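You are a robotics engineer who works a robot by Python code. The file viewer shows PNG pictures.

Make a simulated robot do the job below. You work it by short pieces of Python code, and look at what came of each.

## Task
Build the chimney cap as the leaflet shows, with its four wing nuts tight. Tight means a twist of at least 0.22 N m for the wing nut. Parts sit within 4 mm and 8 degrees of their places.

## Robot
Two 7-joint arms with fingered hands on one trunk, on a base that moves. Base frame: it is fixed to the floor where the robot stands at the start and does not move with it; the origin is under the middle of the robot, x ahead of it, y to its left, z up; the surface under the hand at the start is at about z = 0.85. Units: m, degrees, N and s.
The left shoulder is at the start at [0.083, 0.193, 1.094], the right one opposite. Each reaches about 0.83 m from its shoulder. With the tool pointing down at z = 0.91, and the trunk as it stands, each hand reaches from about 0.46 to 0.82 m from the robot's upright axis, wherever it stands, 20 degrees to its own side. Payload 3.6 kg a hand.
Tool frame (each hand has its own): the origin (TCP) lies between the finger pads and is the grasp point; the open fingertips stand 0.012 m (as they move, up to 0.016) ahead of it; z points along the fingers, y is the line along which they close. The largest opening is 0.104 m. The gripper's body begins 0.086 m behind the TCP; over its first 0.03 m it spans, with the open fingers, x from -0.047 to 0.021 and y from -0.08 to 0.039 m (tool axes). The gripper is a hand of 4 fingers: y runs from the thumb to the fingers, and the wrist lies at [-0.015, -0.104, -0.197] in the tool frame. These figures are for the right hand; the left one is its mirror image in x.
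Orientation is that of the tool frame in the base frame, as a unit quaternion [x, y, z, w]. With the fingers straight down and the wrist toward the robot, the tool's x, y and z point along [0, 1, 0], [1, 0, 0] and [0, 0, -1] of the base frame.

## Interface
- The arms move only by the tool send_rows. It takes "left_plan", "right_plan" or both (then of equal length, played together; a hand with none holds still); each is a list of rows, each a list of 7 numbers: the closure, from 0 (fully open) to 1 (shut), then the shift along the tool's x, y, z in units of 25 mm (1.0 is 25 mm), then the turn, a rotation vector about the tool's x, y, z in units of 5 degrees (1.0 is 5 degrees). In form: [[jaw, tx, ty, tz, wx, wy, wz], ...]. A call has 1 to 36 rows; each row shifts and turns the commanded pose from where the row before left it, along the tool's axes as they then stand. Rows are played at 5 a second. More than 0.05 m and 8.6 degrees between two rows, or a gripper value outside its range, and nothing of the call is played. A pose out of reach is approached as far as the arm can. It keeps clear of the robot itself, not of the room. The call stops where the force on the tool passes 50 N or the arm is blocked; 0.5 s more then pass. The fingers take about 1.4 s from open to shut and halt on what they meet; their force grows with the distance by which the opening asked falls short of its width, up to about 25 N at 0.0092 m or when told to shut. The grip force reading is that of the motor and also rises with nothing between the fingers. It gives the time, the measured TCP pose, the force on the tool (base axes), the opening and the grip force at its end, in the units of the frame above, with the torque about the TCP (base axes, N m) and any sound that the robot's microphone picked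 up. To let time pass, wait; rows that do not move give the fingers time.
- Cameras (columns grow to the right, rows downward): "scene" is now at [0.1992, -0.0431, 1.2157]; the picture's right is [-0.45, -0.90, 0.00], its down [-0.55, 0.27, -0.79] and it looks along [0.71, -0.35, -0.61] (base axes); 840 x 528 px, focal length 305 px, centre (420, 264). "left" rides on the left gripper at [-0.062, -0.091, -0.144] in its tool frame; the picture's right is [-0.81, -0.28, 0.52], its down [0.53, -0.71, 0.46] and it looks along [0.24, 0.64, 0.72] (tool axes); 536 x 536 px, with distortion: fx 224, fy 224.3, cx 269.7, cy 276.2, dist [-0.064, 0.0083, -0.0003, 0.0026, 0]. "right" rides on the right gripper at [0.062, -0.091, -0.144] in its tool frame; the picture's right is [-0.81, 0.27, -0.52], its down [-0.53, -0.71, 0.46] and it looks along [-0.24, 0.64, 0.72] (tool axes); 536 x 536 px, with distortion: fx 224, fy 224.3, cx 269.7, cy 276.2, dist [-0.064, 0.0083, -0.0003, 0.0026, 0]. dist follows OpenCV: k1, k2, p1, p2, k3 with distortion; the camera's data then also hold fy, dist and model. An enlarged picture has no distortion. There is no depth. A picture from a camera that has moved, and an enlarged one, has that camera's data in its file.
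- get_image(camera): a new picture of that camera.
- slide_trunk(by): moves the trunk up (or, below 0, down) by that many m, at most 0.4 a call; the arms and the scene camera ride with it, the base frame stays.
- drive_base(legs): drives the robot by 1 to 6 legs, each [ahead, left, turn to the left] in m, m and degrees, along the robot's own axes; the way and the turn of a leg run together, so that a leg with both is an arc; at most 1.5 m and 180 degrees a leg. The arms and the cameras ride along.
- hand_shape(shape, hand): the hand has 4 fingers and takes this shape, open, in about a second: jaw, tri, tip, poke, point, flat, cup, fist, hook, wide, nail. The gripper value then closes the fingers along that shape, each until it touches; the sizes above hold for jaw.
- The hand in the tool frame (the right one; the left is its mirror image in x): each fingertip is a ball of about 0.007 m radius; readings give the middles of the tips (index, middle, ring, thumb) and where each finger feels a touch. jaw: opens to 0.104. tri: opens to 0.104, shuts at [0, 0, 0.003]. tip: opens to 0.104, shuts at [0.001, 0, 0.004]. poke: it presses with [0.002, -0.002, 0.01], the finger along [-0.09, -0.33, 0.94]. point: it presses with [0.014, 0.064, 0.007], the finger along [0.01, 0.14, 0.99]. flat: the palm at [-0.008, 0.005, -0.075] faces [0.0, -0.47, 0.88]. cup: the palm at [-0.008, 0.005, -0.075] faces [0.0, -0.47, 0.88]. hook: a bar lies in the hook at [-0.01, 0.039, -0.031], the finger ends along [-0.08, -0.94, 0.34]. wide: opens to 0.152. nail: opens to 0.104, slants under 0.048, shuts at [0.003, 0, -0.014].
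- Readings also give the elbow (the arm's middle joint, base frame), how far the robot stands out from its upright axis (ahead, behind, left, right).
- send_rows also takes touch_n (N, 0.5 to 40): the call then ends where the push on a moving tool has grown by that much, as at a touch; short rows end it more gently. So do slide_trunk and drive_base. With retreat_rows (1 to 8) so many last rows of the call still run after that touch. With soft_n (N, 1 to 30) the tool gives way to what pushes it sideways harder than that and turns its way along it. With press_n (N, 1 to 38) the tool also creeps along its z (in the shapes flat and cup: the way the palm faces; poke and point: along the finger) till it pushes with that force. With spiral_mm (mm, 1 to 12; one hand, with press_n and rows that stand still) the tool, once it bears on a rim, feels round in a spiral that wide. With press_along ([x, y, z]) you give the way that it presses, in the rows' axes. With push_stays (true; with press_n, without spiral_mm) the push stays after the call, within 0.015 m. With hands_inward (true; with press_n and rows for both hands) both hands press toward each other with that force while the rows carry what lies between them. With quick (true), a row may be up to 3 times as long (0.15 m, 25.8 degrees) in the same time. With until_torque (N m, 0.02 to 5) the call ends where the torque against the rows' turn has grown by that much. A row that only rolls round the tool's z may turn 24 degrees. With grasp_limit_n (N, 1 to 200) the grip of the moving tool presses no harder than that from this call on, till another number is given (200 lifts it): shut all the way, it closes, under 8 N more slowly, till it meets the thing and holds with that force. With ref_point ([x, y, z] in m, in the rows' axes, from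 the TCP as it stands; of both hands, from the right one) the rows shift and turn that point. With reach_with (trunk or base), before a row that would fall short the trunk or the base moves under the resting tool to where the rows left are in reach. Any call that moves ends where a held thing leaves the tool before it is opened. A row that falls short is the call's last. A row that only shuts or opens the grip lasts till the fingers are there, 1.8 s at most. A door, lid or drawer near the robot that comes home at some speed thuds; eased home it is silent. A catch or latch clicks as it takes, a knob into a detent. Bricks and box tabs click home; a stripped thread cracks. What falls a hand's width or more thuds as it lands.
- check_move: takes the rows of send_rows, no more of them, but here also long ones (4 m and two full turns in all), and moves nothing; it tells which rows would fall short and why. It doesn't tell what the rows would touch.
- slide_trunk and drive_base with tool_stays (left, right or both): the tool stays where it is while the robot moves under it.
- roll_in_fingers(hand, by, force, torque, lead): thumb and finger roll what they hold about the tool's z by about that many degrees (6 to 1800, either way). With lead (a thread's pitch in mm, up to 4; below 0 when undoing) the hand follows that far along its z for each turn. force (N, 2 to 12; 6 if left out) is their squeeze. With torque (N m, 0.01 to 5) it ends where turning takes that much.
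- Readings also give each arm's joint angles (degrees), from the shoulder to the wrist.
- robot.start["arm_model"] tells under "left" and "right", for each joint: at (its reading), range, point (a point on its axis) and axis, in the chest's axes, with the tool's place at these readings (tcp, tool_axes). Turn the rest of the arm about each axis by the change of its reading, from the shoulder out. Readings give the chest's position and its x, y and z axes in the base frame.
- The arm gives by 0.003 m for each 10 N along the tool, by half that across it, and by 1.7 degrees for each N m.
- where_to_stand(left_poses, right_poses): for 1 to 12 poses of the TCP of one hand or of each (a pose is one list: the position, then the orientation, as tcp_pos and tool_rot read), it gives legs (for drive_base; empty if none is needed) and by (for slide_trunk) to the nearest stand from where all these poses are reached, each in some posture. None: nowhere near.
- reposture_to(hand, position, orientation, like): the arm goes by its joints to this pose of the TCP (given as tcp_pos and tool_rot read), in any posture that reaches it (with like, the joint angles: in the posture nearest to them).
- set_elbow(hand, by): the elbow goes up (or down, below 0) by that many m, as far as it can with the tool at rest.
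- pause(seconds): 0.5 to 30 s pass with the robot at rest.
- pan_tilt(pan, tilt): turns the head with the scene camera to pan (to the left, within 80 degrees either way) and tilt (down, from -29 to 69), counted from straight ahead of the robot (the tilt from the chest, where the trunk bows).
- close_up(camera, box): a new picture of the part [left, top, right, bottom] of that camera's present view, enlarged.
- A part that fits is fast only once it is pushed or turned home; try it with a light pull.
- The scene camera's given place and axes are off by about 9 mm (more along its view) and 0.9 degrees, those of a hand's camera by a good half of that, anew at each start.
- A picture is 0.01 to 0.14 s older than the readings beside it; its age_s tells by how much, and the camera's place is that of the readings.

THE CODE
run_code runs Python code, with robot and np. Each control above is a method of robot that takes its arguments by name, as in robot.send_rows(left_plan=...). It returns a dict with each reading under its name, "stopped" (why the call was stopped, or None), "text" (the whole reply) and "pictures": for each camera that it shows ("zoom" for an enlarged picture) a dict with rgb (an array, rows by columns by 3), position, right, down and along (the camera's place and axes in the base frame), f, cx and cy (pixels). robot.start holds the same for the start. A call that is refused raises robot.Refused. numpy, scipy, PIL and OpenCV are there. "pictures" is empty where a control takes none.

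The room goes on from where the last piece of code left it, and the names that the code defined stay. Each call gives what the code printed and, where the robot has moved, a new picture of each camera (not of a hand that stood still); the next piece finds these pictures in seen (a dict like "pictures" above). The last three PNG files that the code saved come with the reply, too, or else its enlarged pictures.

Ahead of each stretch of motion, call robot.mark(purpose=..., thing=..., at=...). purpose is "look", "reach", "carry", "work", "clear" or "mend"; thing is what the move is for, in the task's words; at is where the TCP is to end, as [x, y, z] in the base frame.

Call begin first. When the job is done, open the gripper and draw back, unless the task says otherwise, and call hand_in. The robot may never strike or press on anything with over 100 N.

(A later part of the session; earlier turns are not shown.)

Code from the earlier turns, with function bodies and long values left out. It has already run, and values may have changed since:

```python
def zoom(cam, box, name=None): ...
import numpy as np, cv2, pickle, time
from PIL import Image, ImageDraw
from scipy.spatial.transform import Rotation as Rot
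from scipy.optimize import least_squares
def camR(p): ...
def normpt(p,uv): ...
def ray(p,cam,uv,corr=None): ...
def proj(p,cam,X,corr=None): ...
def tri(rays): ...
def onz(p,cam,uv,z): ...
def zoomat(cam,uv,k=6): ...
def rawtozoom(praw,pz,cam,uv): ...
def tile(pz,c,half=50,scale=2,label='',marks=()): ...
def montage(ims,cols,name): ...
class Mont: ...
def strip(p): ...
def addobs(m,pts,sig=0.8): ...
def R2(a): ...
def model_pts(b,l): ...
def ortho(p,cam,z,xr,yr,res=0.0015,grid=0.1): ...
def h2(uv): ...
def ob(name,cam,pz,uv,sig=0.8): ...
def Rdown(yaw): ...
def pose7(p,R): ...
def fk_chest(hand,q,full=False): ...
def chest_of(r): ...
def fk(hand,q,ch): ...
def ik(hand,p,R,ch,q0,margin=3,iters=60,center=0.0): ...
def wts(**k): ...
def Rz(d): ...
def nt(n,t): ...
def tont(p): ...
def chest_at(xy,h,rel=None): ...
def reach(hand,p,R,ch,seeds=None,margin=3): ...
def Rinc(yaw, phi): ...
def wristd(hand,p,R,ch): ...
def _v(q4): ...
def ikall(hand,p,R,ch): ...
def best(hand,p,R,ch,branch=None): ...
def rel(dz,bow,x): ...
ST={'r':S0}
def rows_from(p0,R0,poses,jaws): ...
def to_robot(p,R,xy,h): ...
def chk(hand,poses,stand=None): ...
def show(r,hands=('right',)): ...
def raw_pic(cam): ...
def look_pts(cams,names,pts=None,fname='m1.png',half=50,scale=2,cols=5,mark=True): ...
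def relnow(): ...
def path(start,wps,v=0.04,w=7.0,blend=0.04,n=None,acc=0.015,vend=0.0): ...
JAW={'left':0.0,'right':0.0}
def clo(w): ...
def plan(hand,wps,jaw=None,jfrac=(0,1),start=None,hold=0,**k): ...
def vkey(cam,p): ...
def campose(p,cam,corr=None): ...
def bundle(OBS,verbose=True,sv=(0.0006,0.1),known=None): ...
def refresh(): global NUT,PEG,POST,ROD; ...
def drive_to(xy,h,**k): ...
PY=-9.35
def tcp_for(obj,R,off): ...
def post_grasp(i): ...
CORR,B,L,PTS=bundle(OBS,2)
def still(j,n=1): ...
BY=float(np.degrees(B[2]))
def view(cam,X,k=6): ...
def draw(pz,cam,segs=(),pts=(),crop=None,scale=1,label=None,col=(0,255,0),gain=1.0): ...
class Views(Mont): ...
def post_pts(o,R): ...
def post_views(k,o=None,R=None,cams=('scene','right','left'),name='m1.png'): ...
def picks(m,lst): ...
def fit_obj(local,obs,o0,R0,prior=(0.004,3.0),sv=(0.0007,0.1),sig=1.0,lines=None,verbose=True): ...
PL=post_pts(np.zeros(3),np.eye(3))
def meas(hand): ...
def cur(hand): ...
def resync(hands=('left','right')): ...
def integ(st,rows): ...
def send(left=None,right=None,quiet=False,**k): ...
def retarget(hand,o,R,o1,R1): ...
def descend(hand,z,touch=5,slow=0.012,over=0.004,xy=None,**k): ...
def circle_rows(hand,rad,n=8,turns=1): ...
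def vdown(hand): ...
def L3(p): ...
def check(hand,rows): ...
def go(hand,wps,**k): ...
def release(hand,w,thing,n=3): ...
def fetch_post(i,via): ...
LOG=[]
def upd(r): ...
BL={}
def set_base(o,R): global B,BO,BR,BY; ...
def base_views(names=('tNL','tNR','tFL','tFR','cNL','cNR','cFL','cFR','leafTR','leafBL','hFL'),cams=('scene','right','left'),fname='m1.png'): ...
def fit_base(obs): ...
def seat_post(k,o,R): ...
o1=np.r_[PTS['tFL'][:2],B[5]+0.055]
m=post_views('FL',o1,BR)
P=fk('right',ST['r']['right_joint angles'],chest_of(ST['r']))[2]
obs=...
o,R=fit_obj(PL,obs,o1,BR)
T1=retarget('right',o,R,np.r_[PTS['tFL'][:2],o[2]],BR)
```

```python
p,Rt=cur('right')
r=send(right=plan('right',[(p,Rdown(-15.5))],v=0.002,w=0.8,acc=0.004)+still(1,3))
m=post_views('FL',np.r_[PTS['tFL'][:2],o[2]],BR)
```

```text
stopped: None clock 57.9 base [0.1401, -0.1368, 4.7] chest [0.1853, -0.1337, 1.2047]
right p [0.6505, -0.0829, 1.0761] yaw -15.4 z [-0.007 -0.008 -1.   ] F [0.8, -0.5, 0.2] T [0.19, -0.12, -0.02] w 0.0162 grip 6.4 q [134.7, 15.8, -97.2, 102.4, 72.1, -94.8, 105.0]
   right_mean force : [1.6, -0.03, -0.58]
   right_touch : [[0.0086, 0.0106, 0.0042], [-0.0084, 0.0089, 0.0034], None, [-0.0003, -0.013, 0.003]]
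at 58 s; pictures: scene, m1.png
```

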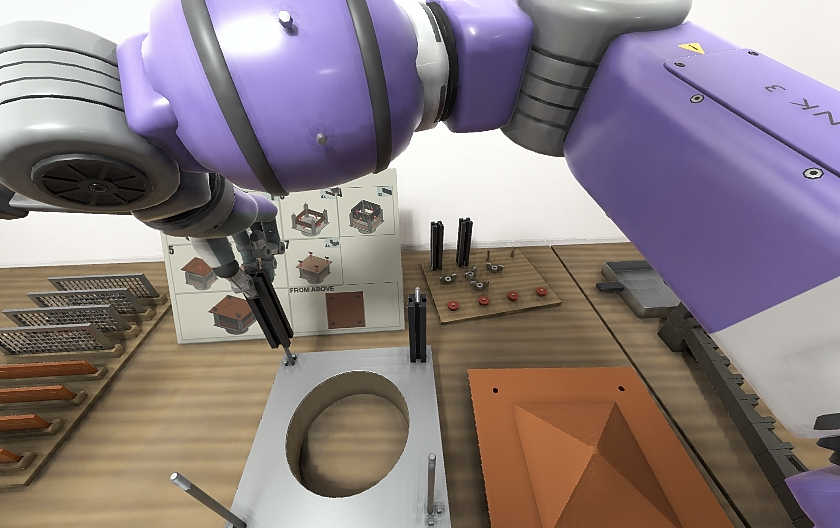

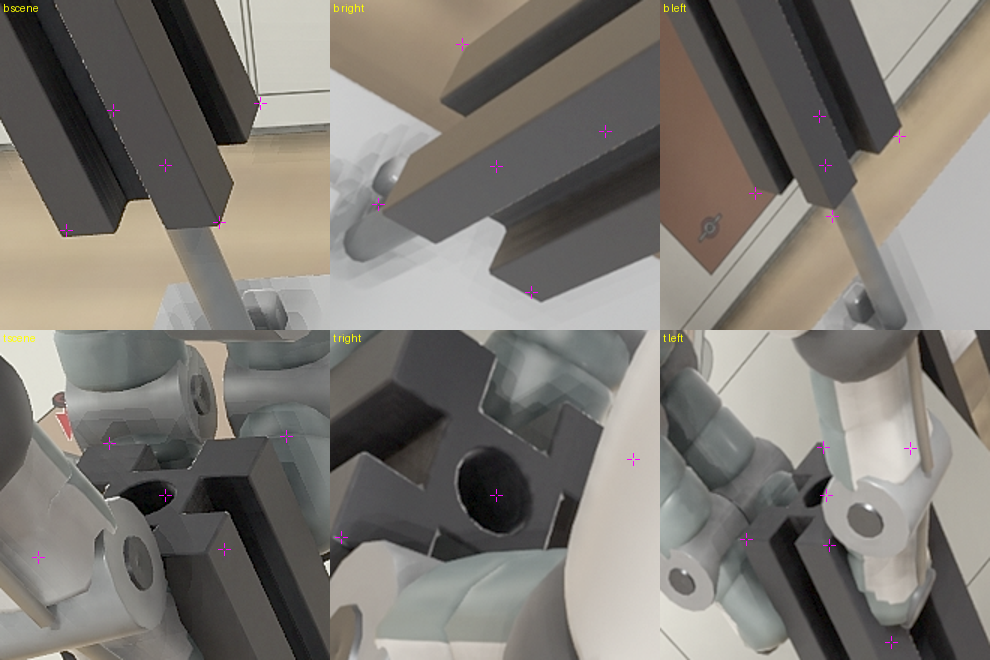

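```python
obs=picks(m,[('b+-',(62,236)),('b--',(218,227)),('b-+',(261,102)),('rodFL',(226,303)),('t0',(146,497)),('b++',(465,45)),('b+-',(381,211)),('b--',(541,302)),('t0',(494,490)),('b++',(760,188)),('b+-',(838,208)),('b--',(901,128)),('rodFL',(875,280))])
o,R=fit_obj(PL,obs,o,BR); top=post_pts(o,R)['t0']; print('foot - rod',o-PTS['tFL'],'top - rod',top-PTS['tFL'])
p,Rt=cur('right'); d=np.r_[(PTS['tFL']-(top*0.85+o*0.15))[:2],0]; dy=BY-np.degrees(np.arctan2(R[1,1],R[0,1])); print(d,dy)
r=send(right=plan('right',[(p+d,Rdown(-15.4+np.clip(dy,-2,2)))],v=0.002,w=0.8,acc=0.004)+still(1,3))
```

```text
res b+-/s:1.9 b--/s:1.3 b-+/s:2.8 rodFL/s:0.1 t0/s:0.4 b++/r:2.7 b+-/r:0.4 b--/r:2.8 t0/r:0.3 b++/l:0.8 b+-/l:1.1 b--/l:1.4 rodFL/l:0.1
origin [ 0.648  -0.0866  0.9721] sd mm [0.4 0.2 0.7] yaw -17.64 z axis deg [-0.11 -0.92] sd [0.15 0.11 0.4 ]
foot - rod [-0.0019 -0.0001 -0.0853] top - rod [-0.0016  0.0018  0.0347]
[ 0.0017 -0.0015  0.    ] -0.38019310245149995
stopped: None clock 59.0 base [0.1401, -0.1368, 4.7] chest [0.1852, -0.1336, 1.2047]
right p [0.6518, -0.0853, 1.0763] yaw -15.9 z [-0.004 -0.001 -1.   ] F [-0.8, 0.4, -1.3] T [0.21, -0.07, 0.0] w 0.0156 grip 5.9 q [134.6, 16.3, -97.1, 102.4, 72.0, -94.7, 105.2]
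   right_mean force : [-0.25, 1.21, -1.65]
   right_touch : [[0.008, 0.0095, 0.0046], [-0.0087, 0.009, 0.003], None, [0.0001, -0.0123, 0.0029]]
at 59 s; pictures: scene
```

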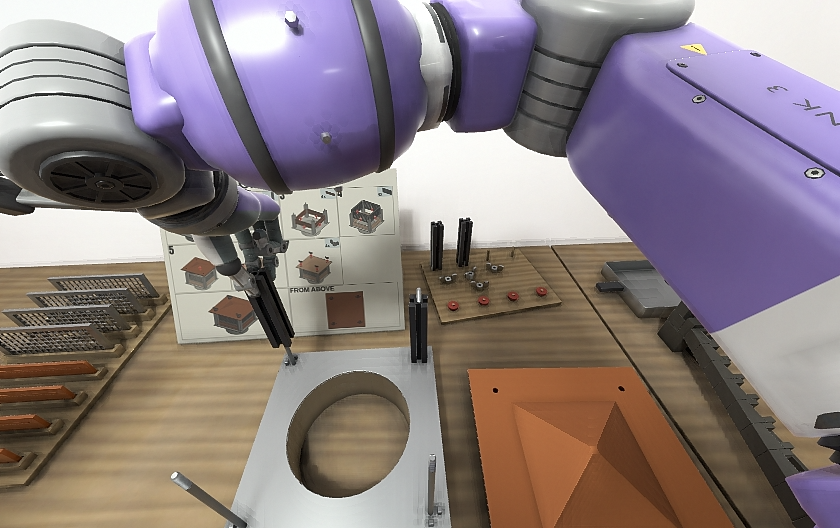

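```python
p,Rt=cur('right'); D=Rot.from_rotvec(np.radians(1.6)*np.array([0.94,-0.33,0])).as_matrix()
r=send(right=plan('right',[(p+[0,0.0005,-0.003],D@Rt)],v=0.002,w=0.8,acc=0.004)+still(1,3)); print(r['right_fingertips'])
zoom('left',[290,100,360,170],'z1.png'); zoom('scene',[215,235,325,305],'z2.png'); pz=zoom('right',[230,295,310,375],'z3.png')
```

```text
stopped: None clock 60.3 base [0.1401, -0.1368, 4.7] chest [0.1852, -0.1337, 1.2047]
right p [0.6517, -0.0858, 1.0732] yaw -15.5 z [ 0.003  0.022 -1.   ] F [0.7, 0.4, -0.5] T [0.15, -0.05, 0.0] w 0.0154 grip 5.7 q [134.1, 17.2, -97.0, 103.8, 70.9, -93.7, 106.3]
   right_mean force : [0.03, -0.2, 0.07]
   right_touch : [[0.0086, 0.0091, 0.0044], [-0.0087, 0.0091, 0.0026], None, [-0.0006, -0.0124, 0.0031]]
[[0.0073, 0.0153, 0.0042], [-0.009, 0.0155, 0.003], [-0.025, -0.0039, -0.0649], [0.0002, -0.0125, 0.0023]]
at 60 s; pictures: scene, z1.png, z2.png, z3.png
```

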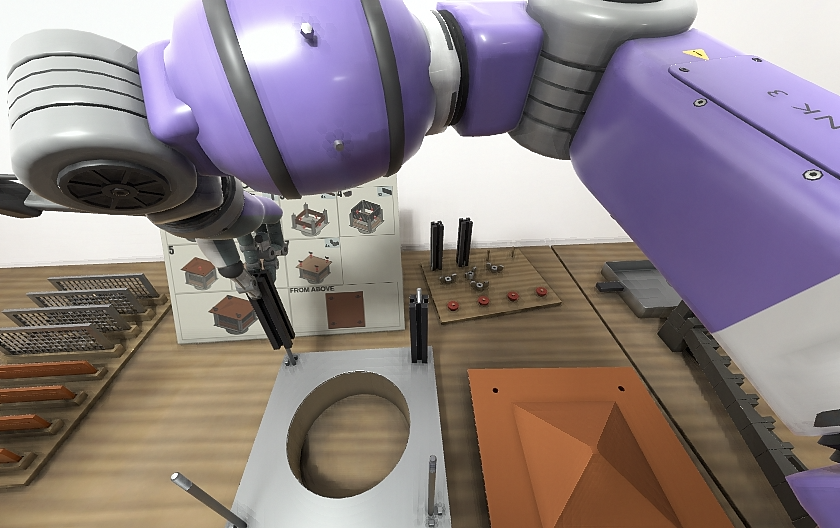

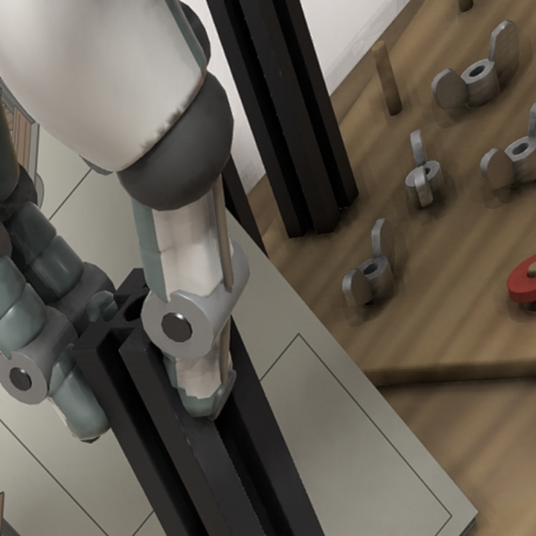

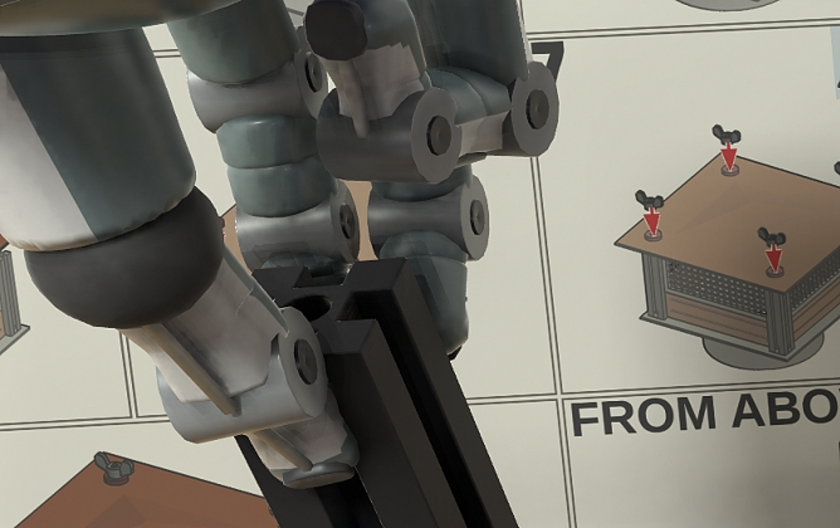

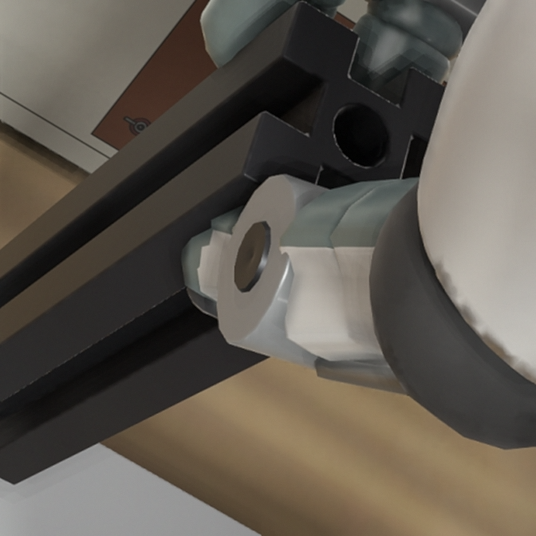

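```python
p,Rt=cur('right'); zs=p[2]-(o[2]-0.003-B[5]); print(zs)
D=Rot.from_rotvec(np.radians(1.6)*np.array([0.94,-0.33,0])).as_matrix()
a=(np.r_[p[:2],zs+0.012],D@Rt)
rp=plan('right',[a],v=0.005,acc=0.004,vend=0.003)+plan('right',[(np.r_[p[:2],zs-0.004],a[1])],start=a,v=0.002,acc=0.01)
r=send(right=rp,touch_n=5)
mb=base_views(('tNL','tNR','tFR','cNL','cNR','cFL','cFR','leafBL','hFL'),('scene','left')); pz=zoom('right',[170,290,290,410],'z2.png')
```

```text
1.0193071454713956
stopped: stopped in row 18 (right hand): the force on the tool changed by as much as was asked; the commanded pose now lies on the row's line, as far along as the tool got clock 64.4 base [0.1401, -0.1368, 4.7] chest [0.1851, -0.1339, 1.204]
right p [0.6512, -0.087, 1.0202] yaw -15.5 z [ 0.011  0.046 -0.999] F [-3.6, 0.7, -0.2] T [0.06, 0.04, -0.04] w 0.0172 grip 6.1 q [128.8, 18.0, -100.8, 106.5, 64.4, -90.1, 110.9]
   right_touch : [[0.008, 0.0083, 0.003], [-0.0093, 0.008, 0.0035], None, [-0.0013, -0.0137, 0.002]]
   stopped in row 18 (right hand) : the force on the tool changed by as much as was asked; the commanded pose now lies on the row's line, as far along as the tool got
at 64 s; pictures: scene, right, m1.png, z2.png
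```

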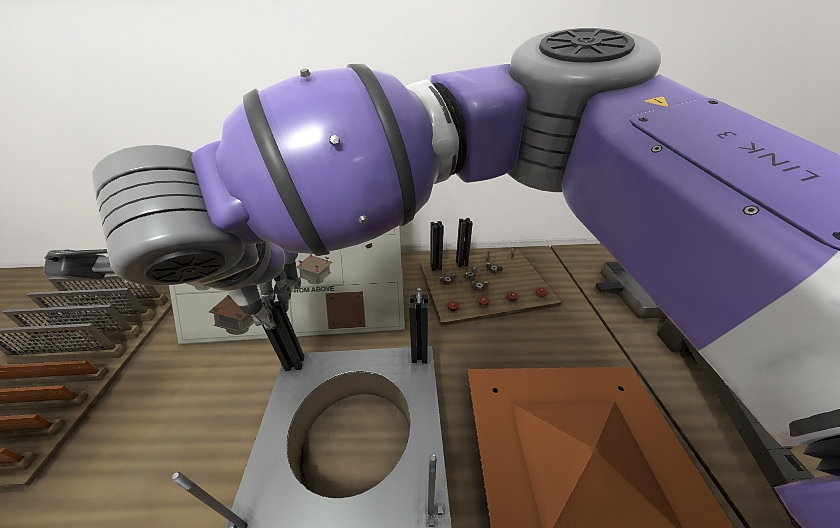

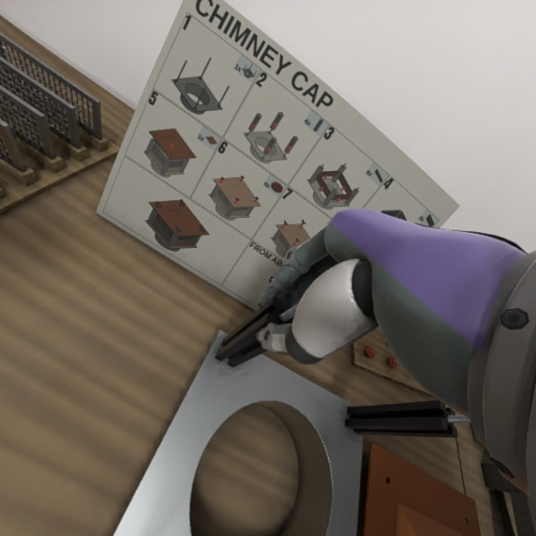

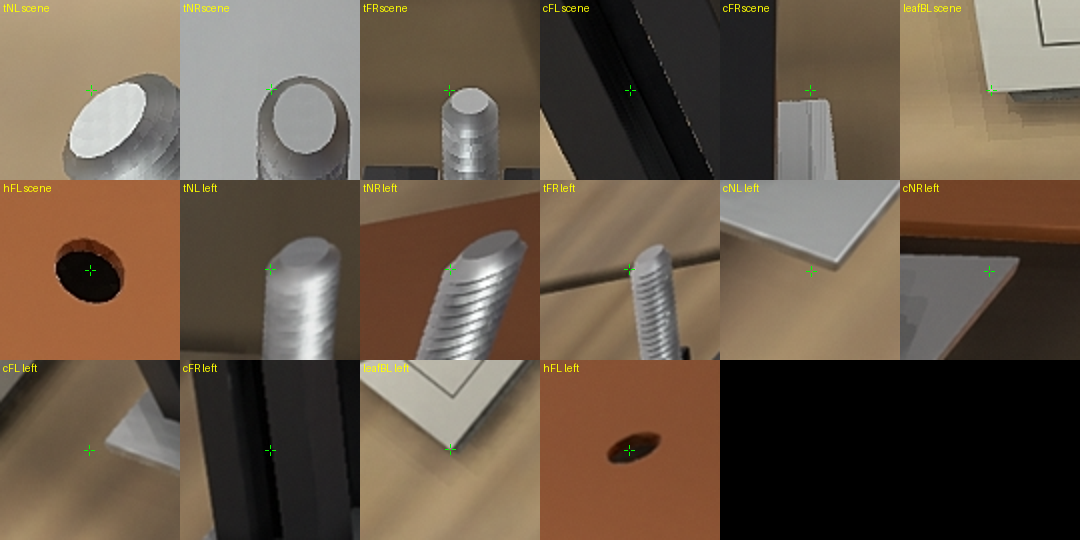

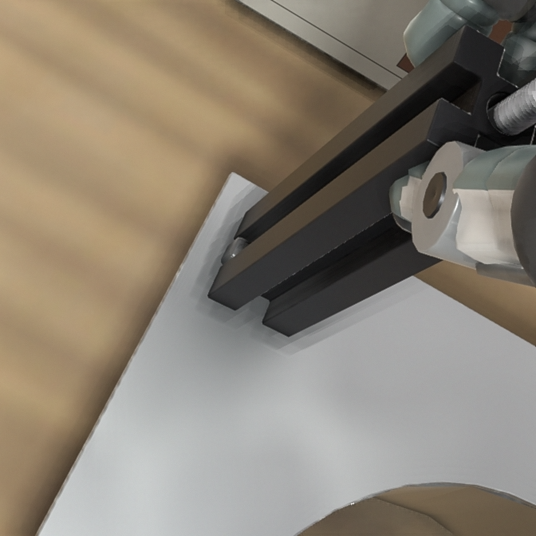

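```python
fit_base(picks(mb,[('tNL',(108,120)),('tNR',(304,118)),('tFR',(470,101)),('cFR',(828,99)),('leafBL',(988,92)),('hFL',(90,271)),('tNL',(303,252)),('tNR',(490,246)),('tFR',(650,253)),('cNL',(836,263)),('cNR',(1019,258)),('cFL',(105,441)),('leafBL',(453,449)),('hFL',(634,448))]))
robot.mark(purpose='clear',thing='post',at=L3(cur('right')[0]+[0,0,0.09]))
r=send(right=still(clo(0.027),3)); print(r['right_fingertips'])
mb=base_views(('tNL','tNR','tFR','cNL','cNR','cFR'),('scene','left')); zoom('scene',[225,270,335,340],'z2.png'); pz=zoom('right',[230,295,310,375],'z3.png')
```

```text
res tNL/s:0.2 tNR/s:0.2 tFR/s:0.3 cFR/s:0.4 leafBL/s:0.3 hFL/s:0.2 tNL/l:0.4 tNR/l:0.3 tFR/l:0.5 cNL/l:0.5 cNR/l:0.1 cFL/l:0.1 leafBL/l:0.5 hFL/l:0.1
origin [ 0.528  -0.1491  0.916 ] sd mm [0.2 0.2 0.2] yaw -18.07 z axis deg [ 0.01 -0.  ] sd [0.03 0.03 0.04]
base [ 0.528  -0.1491  0.916 ] -18.066524179613534
stopped: None clock 65.8 base [0.1401, -0.1368, 4.7] chest [0.1857, -0.134, 1.204]
right p [0.6529, -0.0872, 1.0203] yaw -15.5 z [ 0.011  0.046 -0.999] F [1.8, -0.5, 0.0] T [-0.02, -0.03, 0.01] w 0.0255 grip 0.0 q [128.8, 18.0, -100.8, 106.3, 64.4, -90.1, 110.8]
   right_mean force : [-0.01, 0.02, -0.06]
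   right_touch : [None, None, None, [-0.0012, -0.0189, 0.0009]]
[[0.0069, 0.0175, 0.0039], [-0.0087, 0.0192, 0.0038], [-0.025, -0.0039, -0.0649], [0.0017, -0.0174, 0.002]]
at 66 s; pictures: scene, right, m1.png, z2.png, z3.png
```

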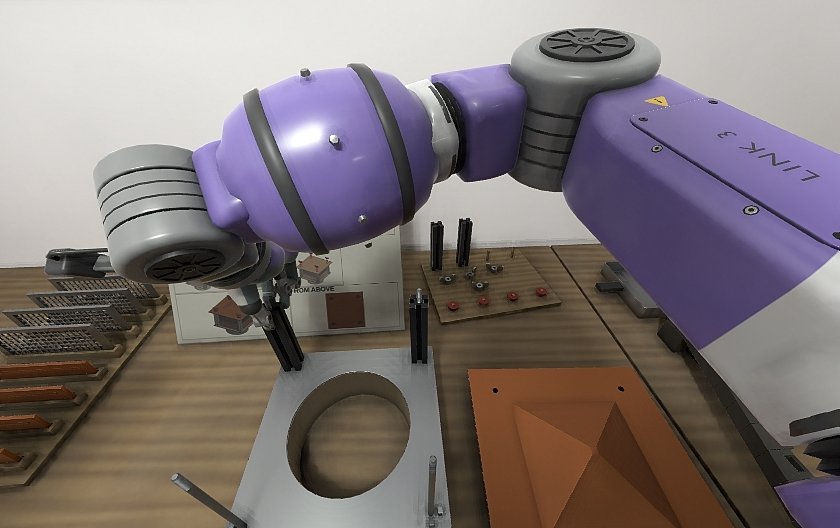

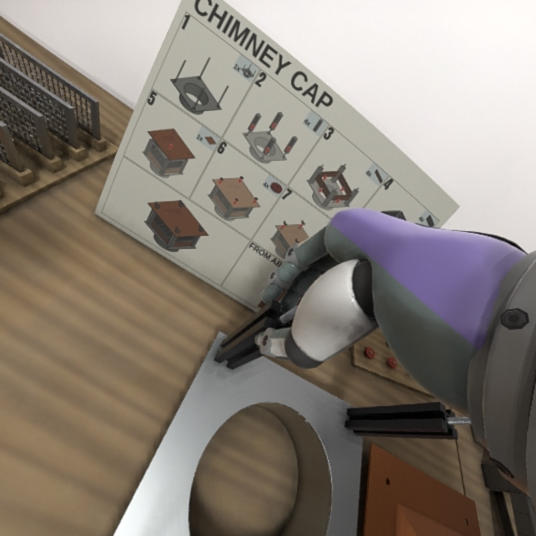

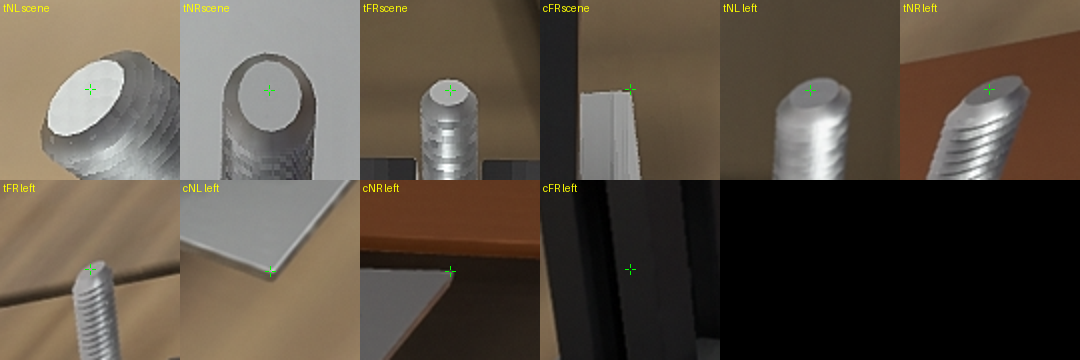

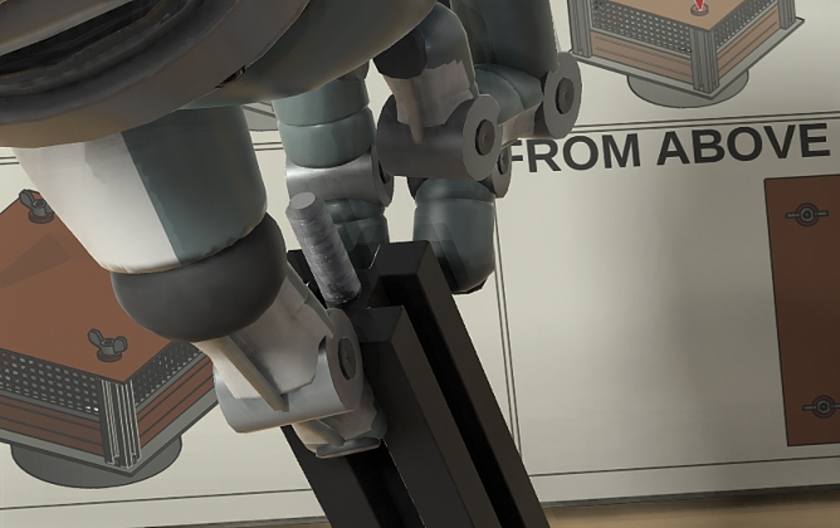

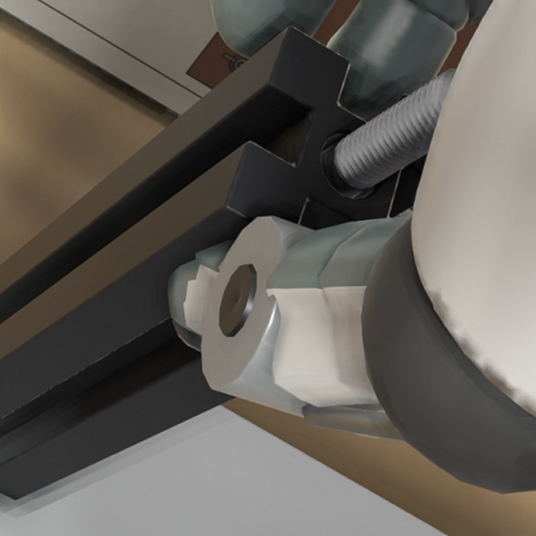

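```python
p,Rt=cur('right')
r=send(right=plan('right',[(p+[0.001,0,0.012],Rt)],v=0.004,acc=0.004)+still(JAW['right'],3)); print(r['right_fingertips'])
zoom('scene',[225,270,365,375],'z2.png')
```

```text
stopped: None clock 67.5 base [0.1401, -0.1368, 4.7] chest [0.1858, -0.1339, 1.204]
right p [0.6543, -0.0864, 1.0309] yaw -15.5 z [ 0.012  0.044 -0.999] F [2.8, -0.5, -2.4] T [-0.01, -0.05, 0.02] w 0.0261 grip 0.0 q [129.6, 18.0, -99.9, 105.9, 65.4, -90.7, 109.9]
   right_mean force : [2.6, -0.49, -1.63]
   right_touch : [None, None, None, [-0.001, -0.0183, 0.0011]]
[[0.0069, 0.0175, 0.0039], [-0.0087, 0.0192, 0.0038], [-0.025, -0.0039, -0.0649], [0.0012, -0.0187, 0.0021]]
at 68 s; pictures: scene, right, z2.png
```

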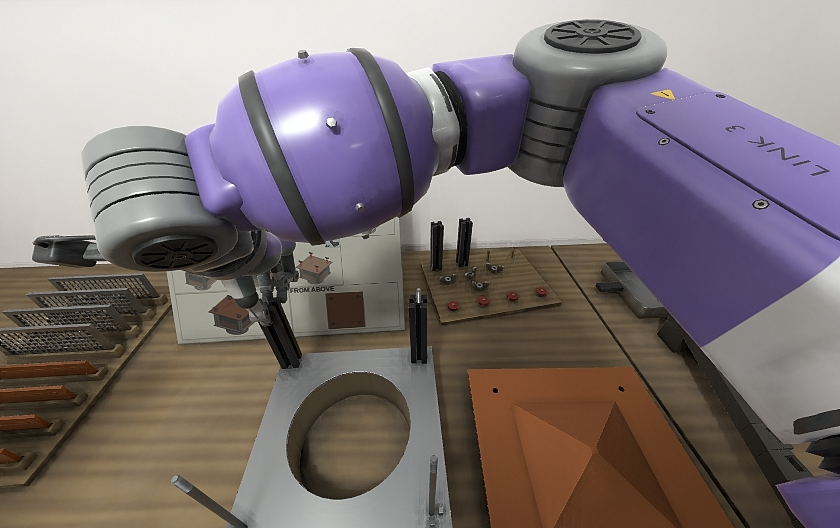

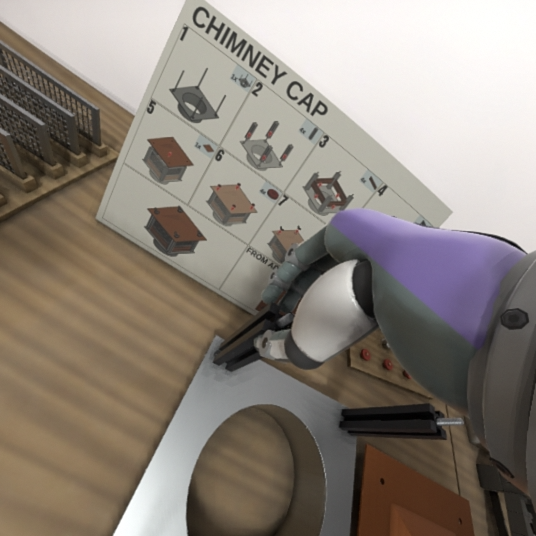

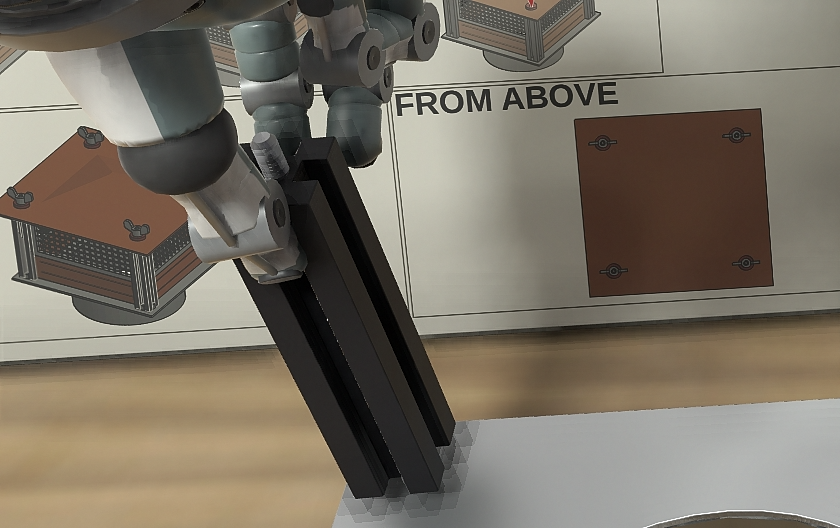

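```python
robot.mark(purpose='mend',thing='post',at=[0.655,-0.087,1.02])
p,Rt=cur('right')
r=descend('right',1.0195,touch=4,xy=p[:2]+[0.0012,-0.0003])
if meas('right')[0][2]<1.0235:
    r=send(right=still(clo(0.027),3)+still(clo(0.031))+still(clo(0.035))+still(clo(0.039)),press_n=6,press_along=vdown('right')); print(r['right_fingertips'])
zoom('scene',[225,270,365,375],'z2.png'); mb=base_views(('tNL','tNR','tFR','cNL','cNR','cFR','leafBL','hFL'),('scene','left'))
```

```text
stopped: stopped in row 9 (right hand): the force on the tool changed by as much as was asked; the commanded pose now lies on the row's line, as far along as the tool got clock 69.8 base [0.1401, -0.1368, 4.7] chest [0.1855, -0.134, 1.2039]
right p [0.6536, -0.0864, 1.0196] yaw -15.5 z [ 0.011  0.046 -0.999] F [1.9, -0.5, 0.1] T [0.0, 0.0, 0.01] w 0.0258 grip 0.0 q [128.5, 17.9, -100.3, 106.0, 64.2, -90.4, 110.5]
   right_touch : [None, None, None, [-0.0013, -0.019, 0.0011]]
   stopped in row 9 (right hand) : the force on the tool changed by as much as was asked; the commanded pose now lies on the row's line, as far along as the tool got
stopped: None clock 71.9 base [0.1401, -0.1368, 4.7] chest [0.1857, -0.1341, 1.204]
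right p [0.6575, -0.0872, 1.0203] yaw -15.8 z [ 0.012  0.047 -0.999] F [7.3, -0.8, 6.8] T [0.02, 0.13, -0.03] w 0.0401 grip 0.1 q [128.3, 18.1, -100.2, 105.6, 64.0, -90.2, 110.3]
   right_mean force : [3.89, -1.17, 5.76]
   right_touch : [None, None, None, [0.0, -0.0298, 0.0005]]
[[0.0093, 0.0268, 0.0047], [-0.009, 0.0264, 0.0047], [-0.0256, -0.0077, -0.0554], [0.0006, -0.0292, 0.0034]]
at 72 s; pictures: scene, right, z2.png, m1.png
```

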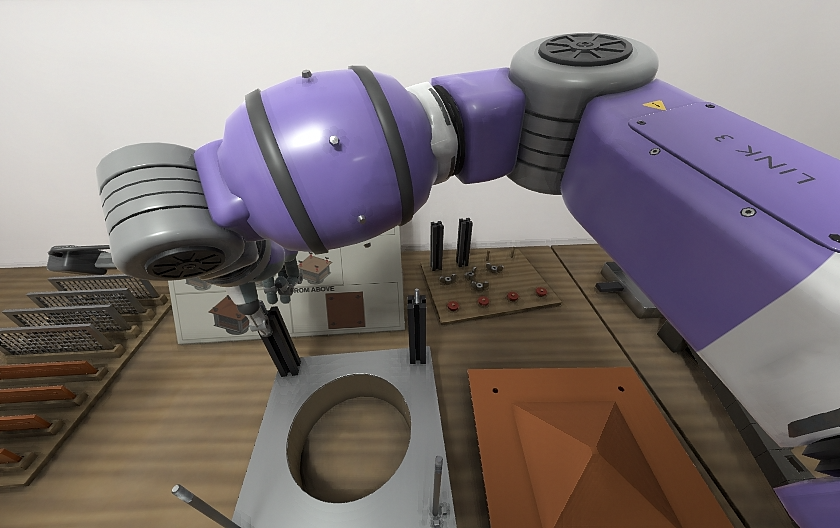

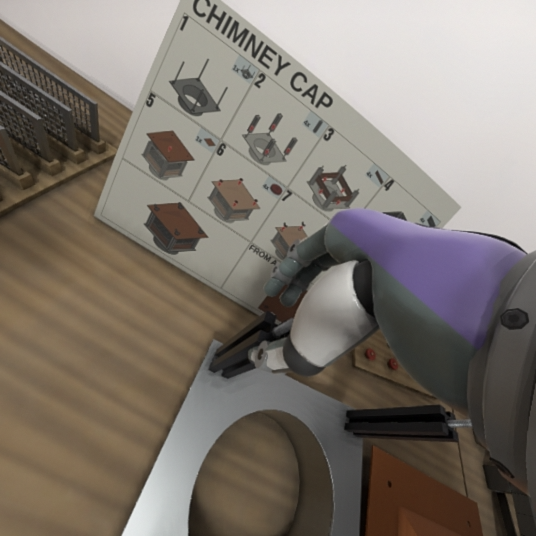

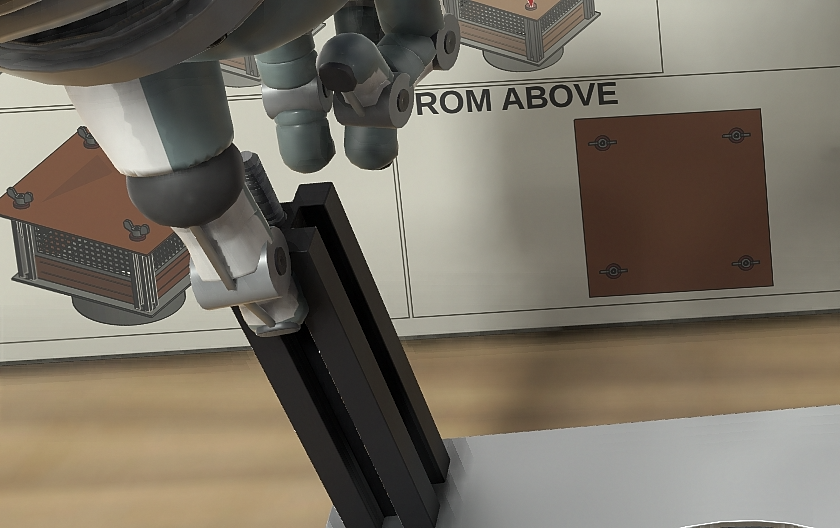

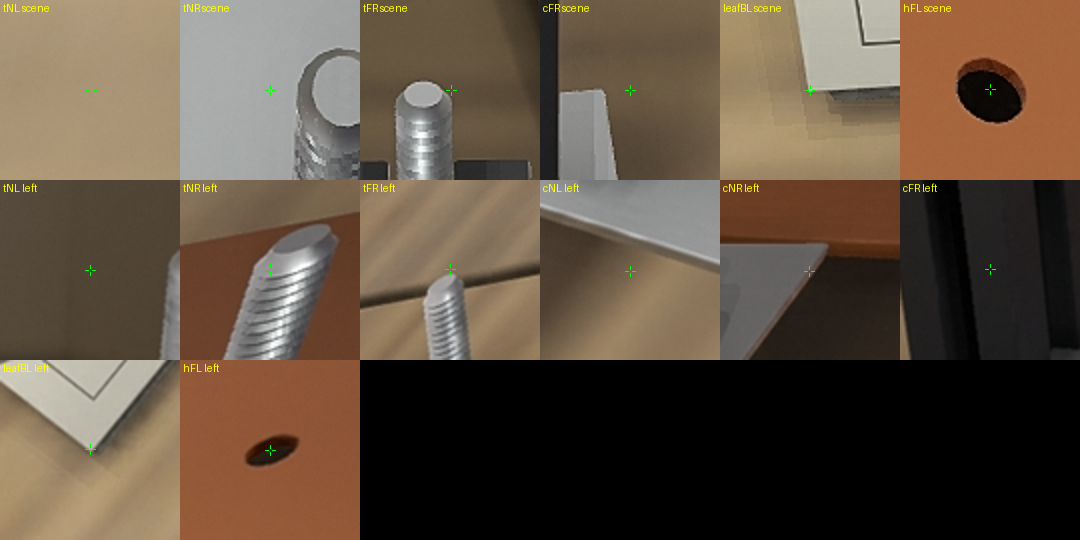

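```python
def rough_base(g):
    s=least_squares(lambda x:np.concatenate([(np.r_[x[:2],B[5]]+Rdown(x[2])@BL[k]-v)[:2] for k,v in g.items()]),[B[0],B[1],BY]); set_base(np.r_[s.x[:2],0],Rdown(s.x[2])); print('rough',s.x)
ps=raw_pic('scene')
rough_base({'tNL':onz(ps,'scene',(176,489),B[6]),'tNR':onz(ps,'scene',(439,458),B[6]),'tFR':onz(ps,'scene',(417,291),B[6])})
mb=base_views(('tNL','tNR','tFR','tFL','cNL','cNR','cFL','cFR','leafBL','hFL'),('scene','left'))
```

```text
rough [  0.523   -0.1487 -15.8395]
at 72 s; pictures: m1.png
```

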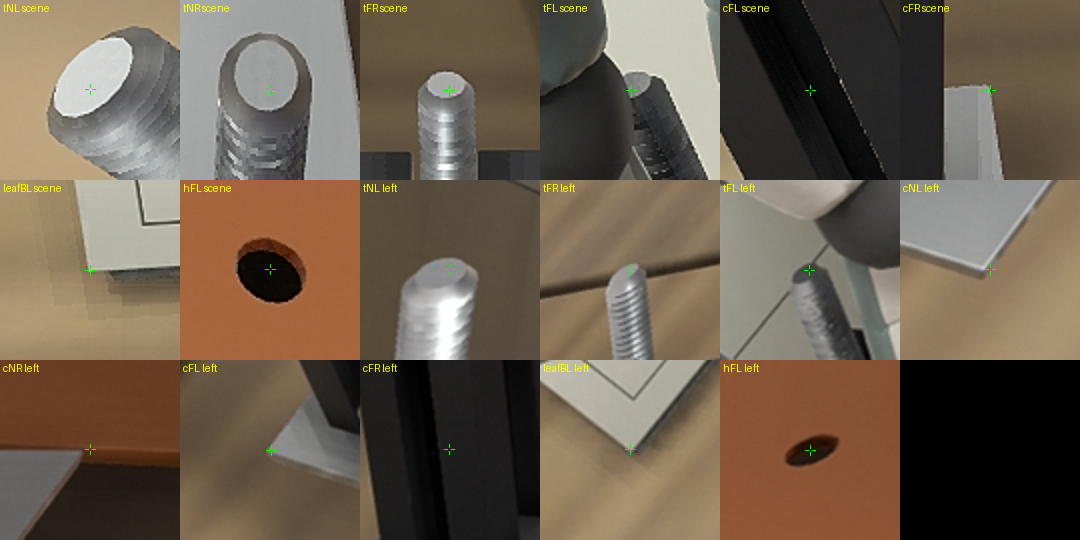

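```python
fit_base(picks(mb,[('tNL',(94,78)),('tNR',(266,76)),('tFR',(446,84)),('tFL',(632,84)),('cFR',(989,85)),('leafBL',(88,270)),('hFL',(271,270)),('tNL',(440,273)),('tFR',(628,274)),('tFL',(806,272)),('cNL',(983,271)),('cNR',(84,451)),('cFL',(269,450)),('leafBL',(635,452)),('hFL',(812,450))]))
resync(['left'])
RL=Rinc(BY,-77); c=np.r_[PTS['tFL'][:2],0.971]; g=c-RL@np.array([0,-0.001,0.003]); print(g,RL)
robot.mark(purpose='mend',thing='post',at=L3(g))
rows=plan('left',[(g-RL[:,2]*0.085,RL),(g,RL)],jaw=clo(0.048),jfrac=(0,0.6),acc=0.01,blend=0.04,hold=1)
print(len(rows),check('left',rows))
Q,mm,el=ikall('left',g,RL,chest_of(ST['r'])); i=np.argmax(mm); print(Q[i],mm[i],el[i])
```

```text
res tNL/s:0.8 tNR/s:0.5 tFR/s:0.7 tFL/s:0.6 cFR/s:0.3 leafBL/s:0.6 hFL/s:0.3 tNL/l:0.1 tFR/l:0.9 tFL/l:0.6 cNL/l:0.8 cNR/l:0.3 cFL/l:0.3 leafBL/l:1.1 hFL/l:0.6
origin [ 0.524  -0.1487  0.9159] sd mm [0.2 0.2 0.2] yaw -15.87 z axis deg [ 0.01 -0.  ] sd [0.03 0.03 0.04]
base [ 0.524  -0.1487  0.916 ] -15.865021388725733
[ 0.6432 -0.0807  0.9717] [[ 0.0615  0.9619 -0.2664]
 [ 0.2164 -0.2734 -0.9373]
 [-0.9744  0.     -0.225 ]]
19 True
[ 52.0038  29.386  -26.0754  91.9389 103.7179 -53.9821  17.0823] 52.061055035864925 [0.3208 0.2135 0.9576]
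at 72 s; pictures: scene
```

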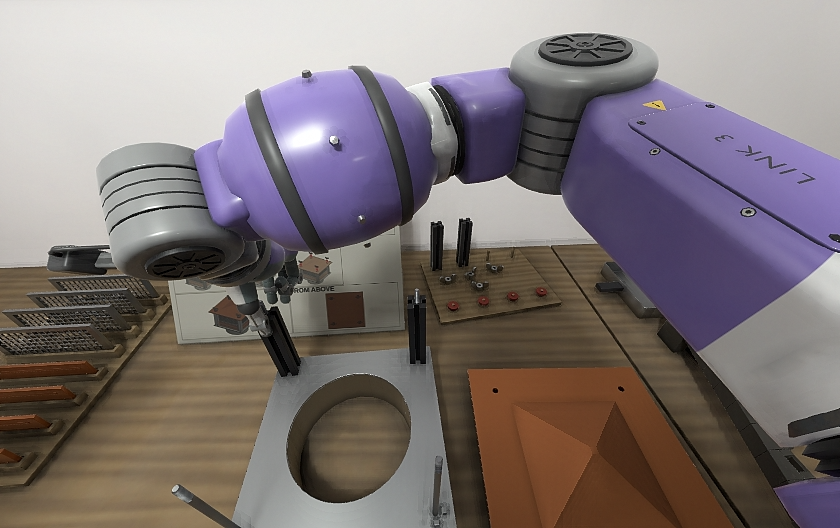

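```python
go('left',[(g-RL[:,2]*0.10,RL),(g-RL[:,2]*0.04,RL)],jaw=clo(0.048),jfrac=(0,0.7),acc=0.01,blend=0.04)
r=go('left',[(g,RL)],v=0.005,acc=0.005,touch_n=4,hold=1); show(r)
zoom('scene',[150,240,360,400],'z2.png')
```

```text
stopped: None clock 75.7 base [0.1401, -0.1368, 4.7] chest [0.1846, -0.1335, 1.2051]
left p [0.654, -0.0436, 0.9802] yaw -15.8 z [-0.265 -0.938 -0.222] F [0.8, -1.1, 0.9] T [-0.02, 0.01, -0.02] w 0.0476 grip 0.0 q [59.0, 39.1, -36.5, 87.7, 120.2, -49.5, 8.9]
stopped: None clock 77.8 base [0.1401, -0.1368, 4.7] chest [0.1845, -0.1336, 1.2049]
left p [0.6432, -0.0811, 0.9728] yaw -15.8 z [-0.265 -0.938 -0.224] F [-0.5, -0.2, -0.1] T [-0.04, 0.0, 0.01] w 0.0476 grip 0.0 q [58.7, 38.0, -40.7, 91.9, 117.2, -43.5, 11.7]
stopped: None clock 77.8 base [0.1401, -0.1368, 4.7] chest [0.1845, -0.1336, 1.2049]
right p [0.6546, -0.0863, 1.0183] yaw -15.6 z [ 0.011  0.048 -0.999] F [1.2, -0.3, 3.8] T [0.05, 0.15, -0.04] w 0.0388 grip 0.1 q [128.1, 18.0, -100.3, 105.9, 64.0, -90.1, 110.5]
at 78 s; pictures: scene, left, z2.png
```

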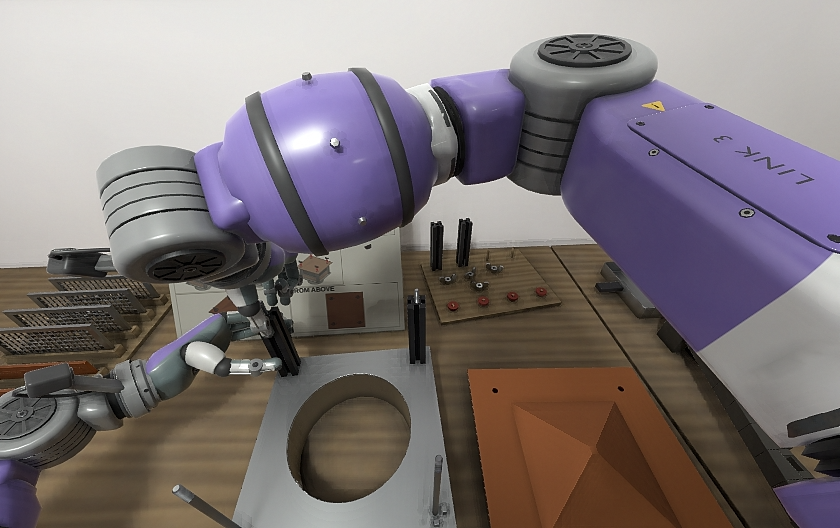

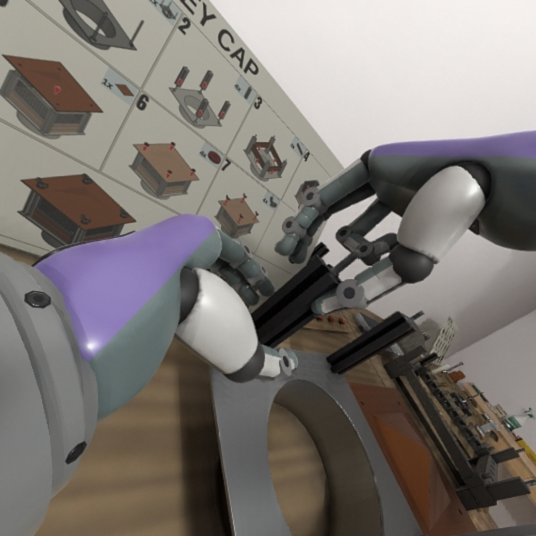

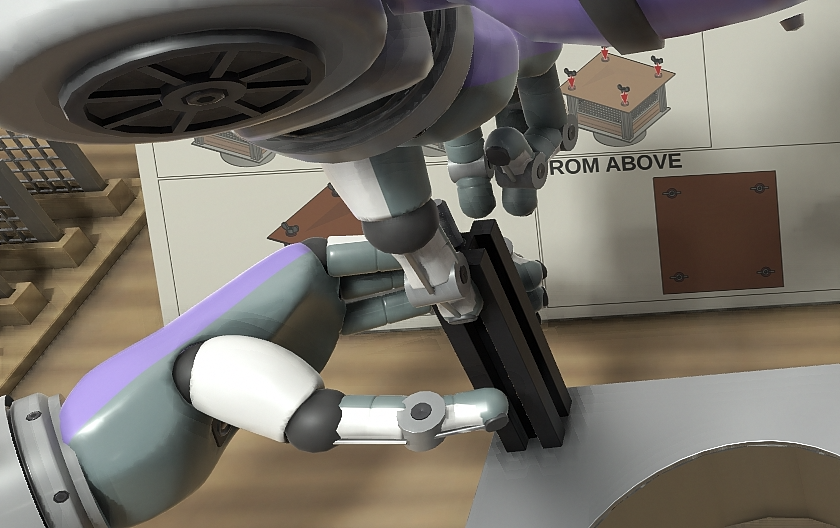

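```python
r=send(left=still(0.66)+still(0.76)+still(1.0,2),grasp_limit_n=18); print(r['left_fingertips'])
resync(['right']); p,Rt=cur('right')
r=send(right=plan('right',[(p-BR[:,1]*0.015,Rt)],v=0.003,acc=0.003)+still(JAW['right'],3),touch_n=25); print(r['right_fingertips'],r.get('right_touch'),r['left_ft_force'],r['left_width'])
zoom('left',[240,220,400,380],'z2.png')
```

```text
stopped: None clock 79.7 base [0.1401, -0.1368, 4.7] chest [0.1843, -0.1335, 1.2049]
left p [0.6413, -0.0791, 0.9722] yaw -15.9 z [-0.266 -0.938 -0.221] F [-2.9, 1.5, 1.0] T [-0.03, -0.05, -0.02] w 0.0231 grip 17.9 q [58.6, 38.1, -40.6, 92.0, 117.3, -43.5, 11.6]
   left_mean force : [-1.53, 0.52, -0.04]
   left_touch : [[-0.0061, 0.0125, 0.0042], [0.0109, 0.0107, 0.0015], [0.0268, 0.0113, -0.0001], [-0.0001, -0.0127, 0.0023]]
[[-0.0057, 0.0151, 0.0022], [0.0107, 0.0172, 0.0014], [0.0271, 0.0163, 0.0005], [0.0012, -0.0169, 0.0028]]
stopped: None clock 81.7 base [0.1401, -0.1368, 4.7] chest [0.1843, -0.1334, 1.2049]
right p [0.6401, -0.0807, 1.0174] yaw -15.5 z [ 0.009  0.044 -0.999] F [-0.4, 0.1, -0.4] T [0.01, 0.0, 0.01] w 0.0391 grip 0.1 q [127.9, 17.1, -100.0, 108.2, 63.9, -91.8, 113.2]
   right_mean force : [-0.13, -0.08, -0.4]
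[[0.0093, 0.0268, 0.0047], [-0.009, 0.0264, 0.0047], [-0.0256, -0.0077, -0.0554], [-0.0004, -0.0284, 0.0031]] None [-2.2, 1.1, 0.5] 0.023
at 82 s; pictures: scene, right, left, z2.png
```

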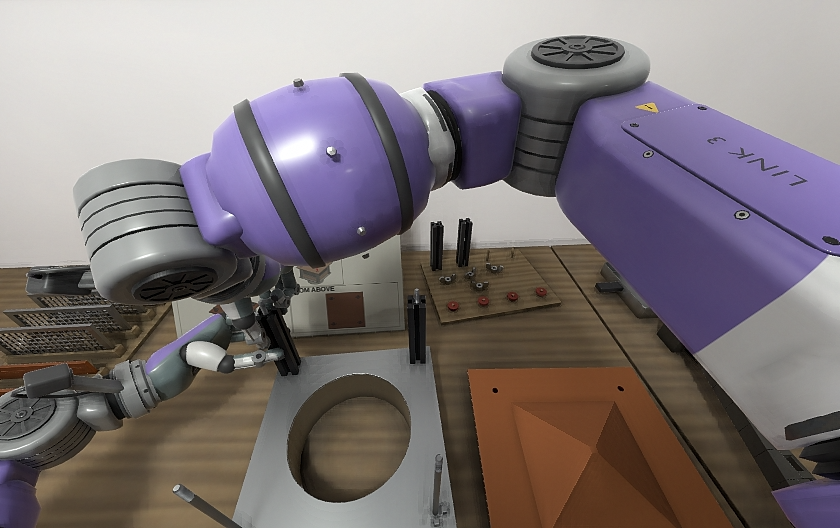

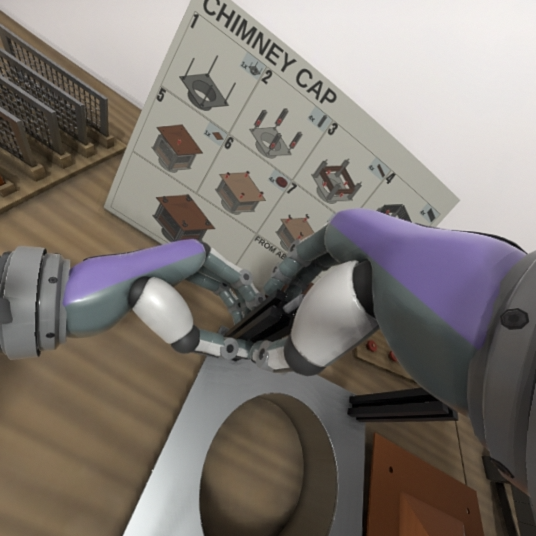

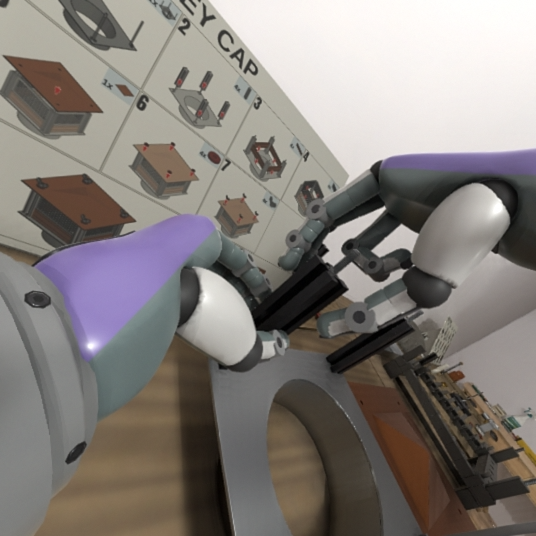

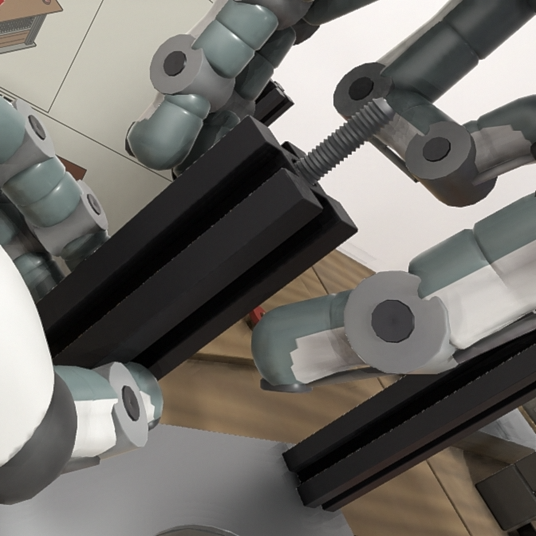

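```python
ch=chest_of(ST['r'])
for phi in (30,-30):
    s=f'phi {phi} '
    f=lambda P,R:'%4.0f'%max(-9,min(best('right',p,R,ch,-1)[0] for p in P))
    for i in (1,2): s+=f' |p{i}'+''.join(f([np.r_[PTS[f'p{i}top'][:2],z] for z in (0.961,1.05)],Rinc(PY+y,phi)) for y in (-90,0,90))
    for k in ('NL','NR'): s+=' |'+k+''.join(f([np.r_[PTS['t'+k][:2],z] for z in (1.018,1.17)],Rinc(BY+y,phi)) for y in (-90,0,90,180))
    print(s)
```

```text
phi 30  |p1  22  43  -9 |p2  25  37  -9 |NL   0  -0  25   2 |NR   3  -9   5   7
phi -30  |p1  -9  37  36 |p2  -9  40  29 |NL  -4   4   2  27 |NR   1   1  -9   5
at 82 s; pictures: none, as the robot has not moved
```

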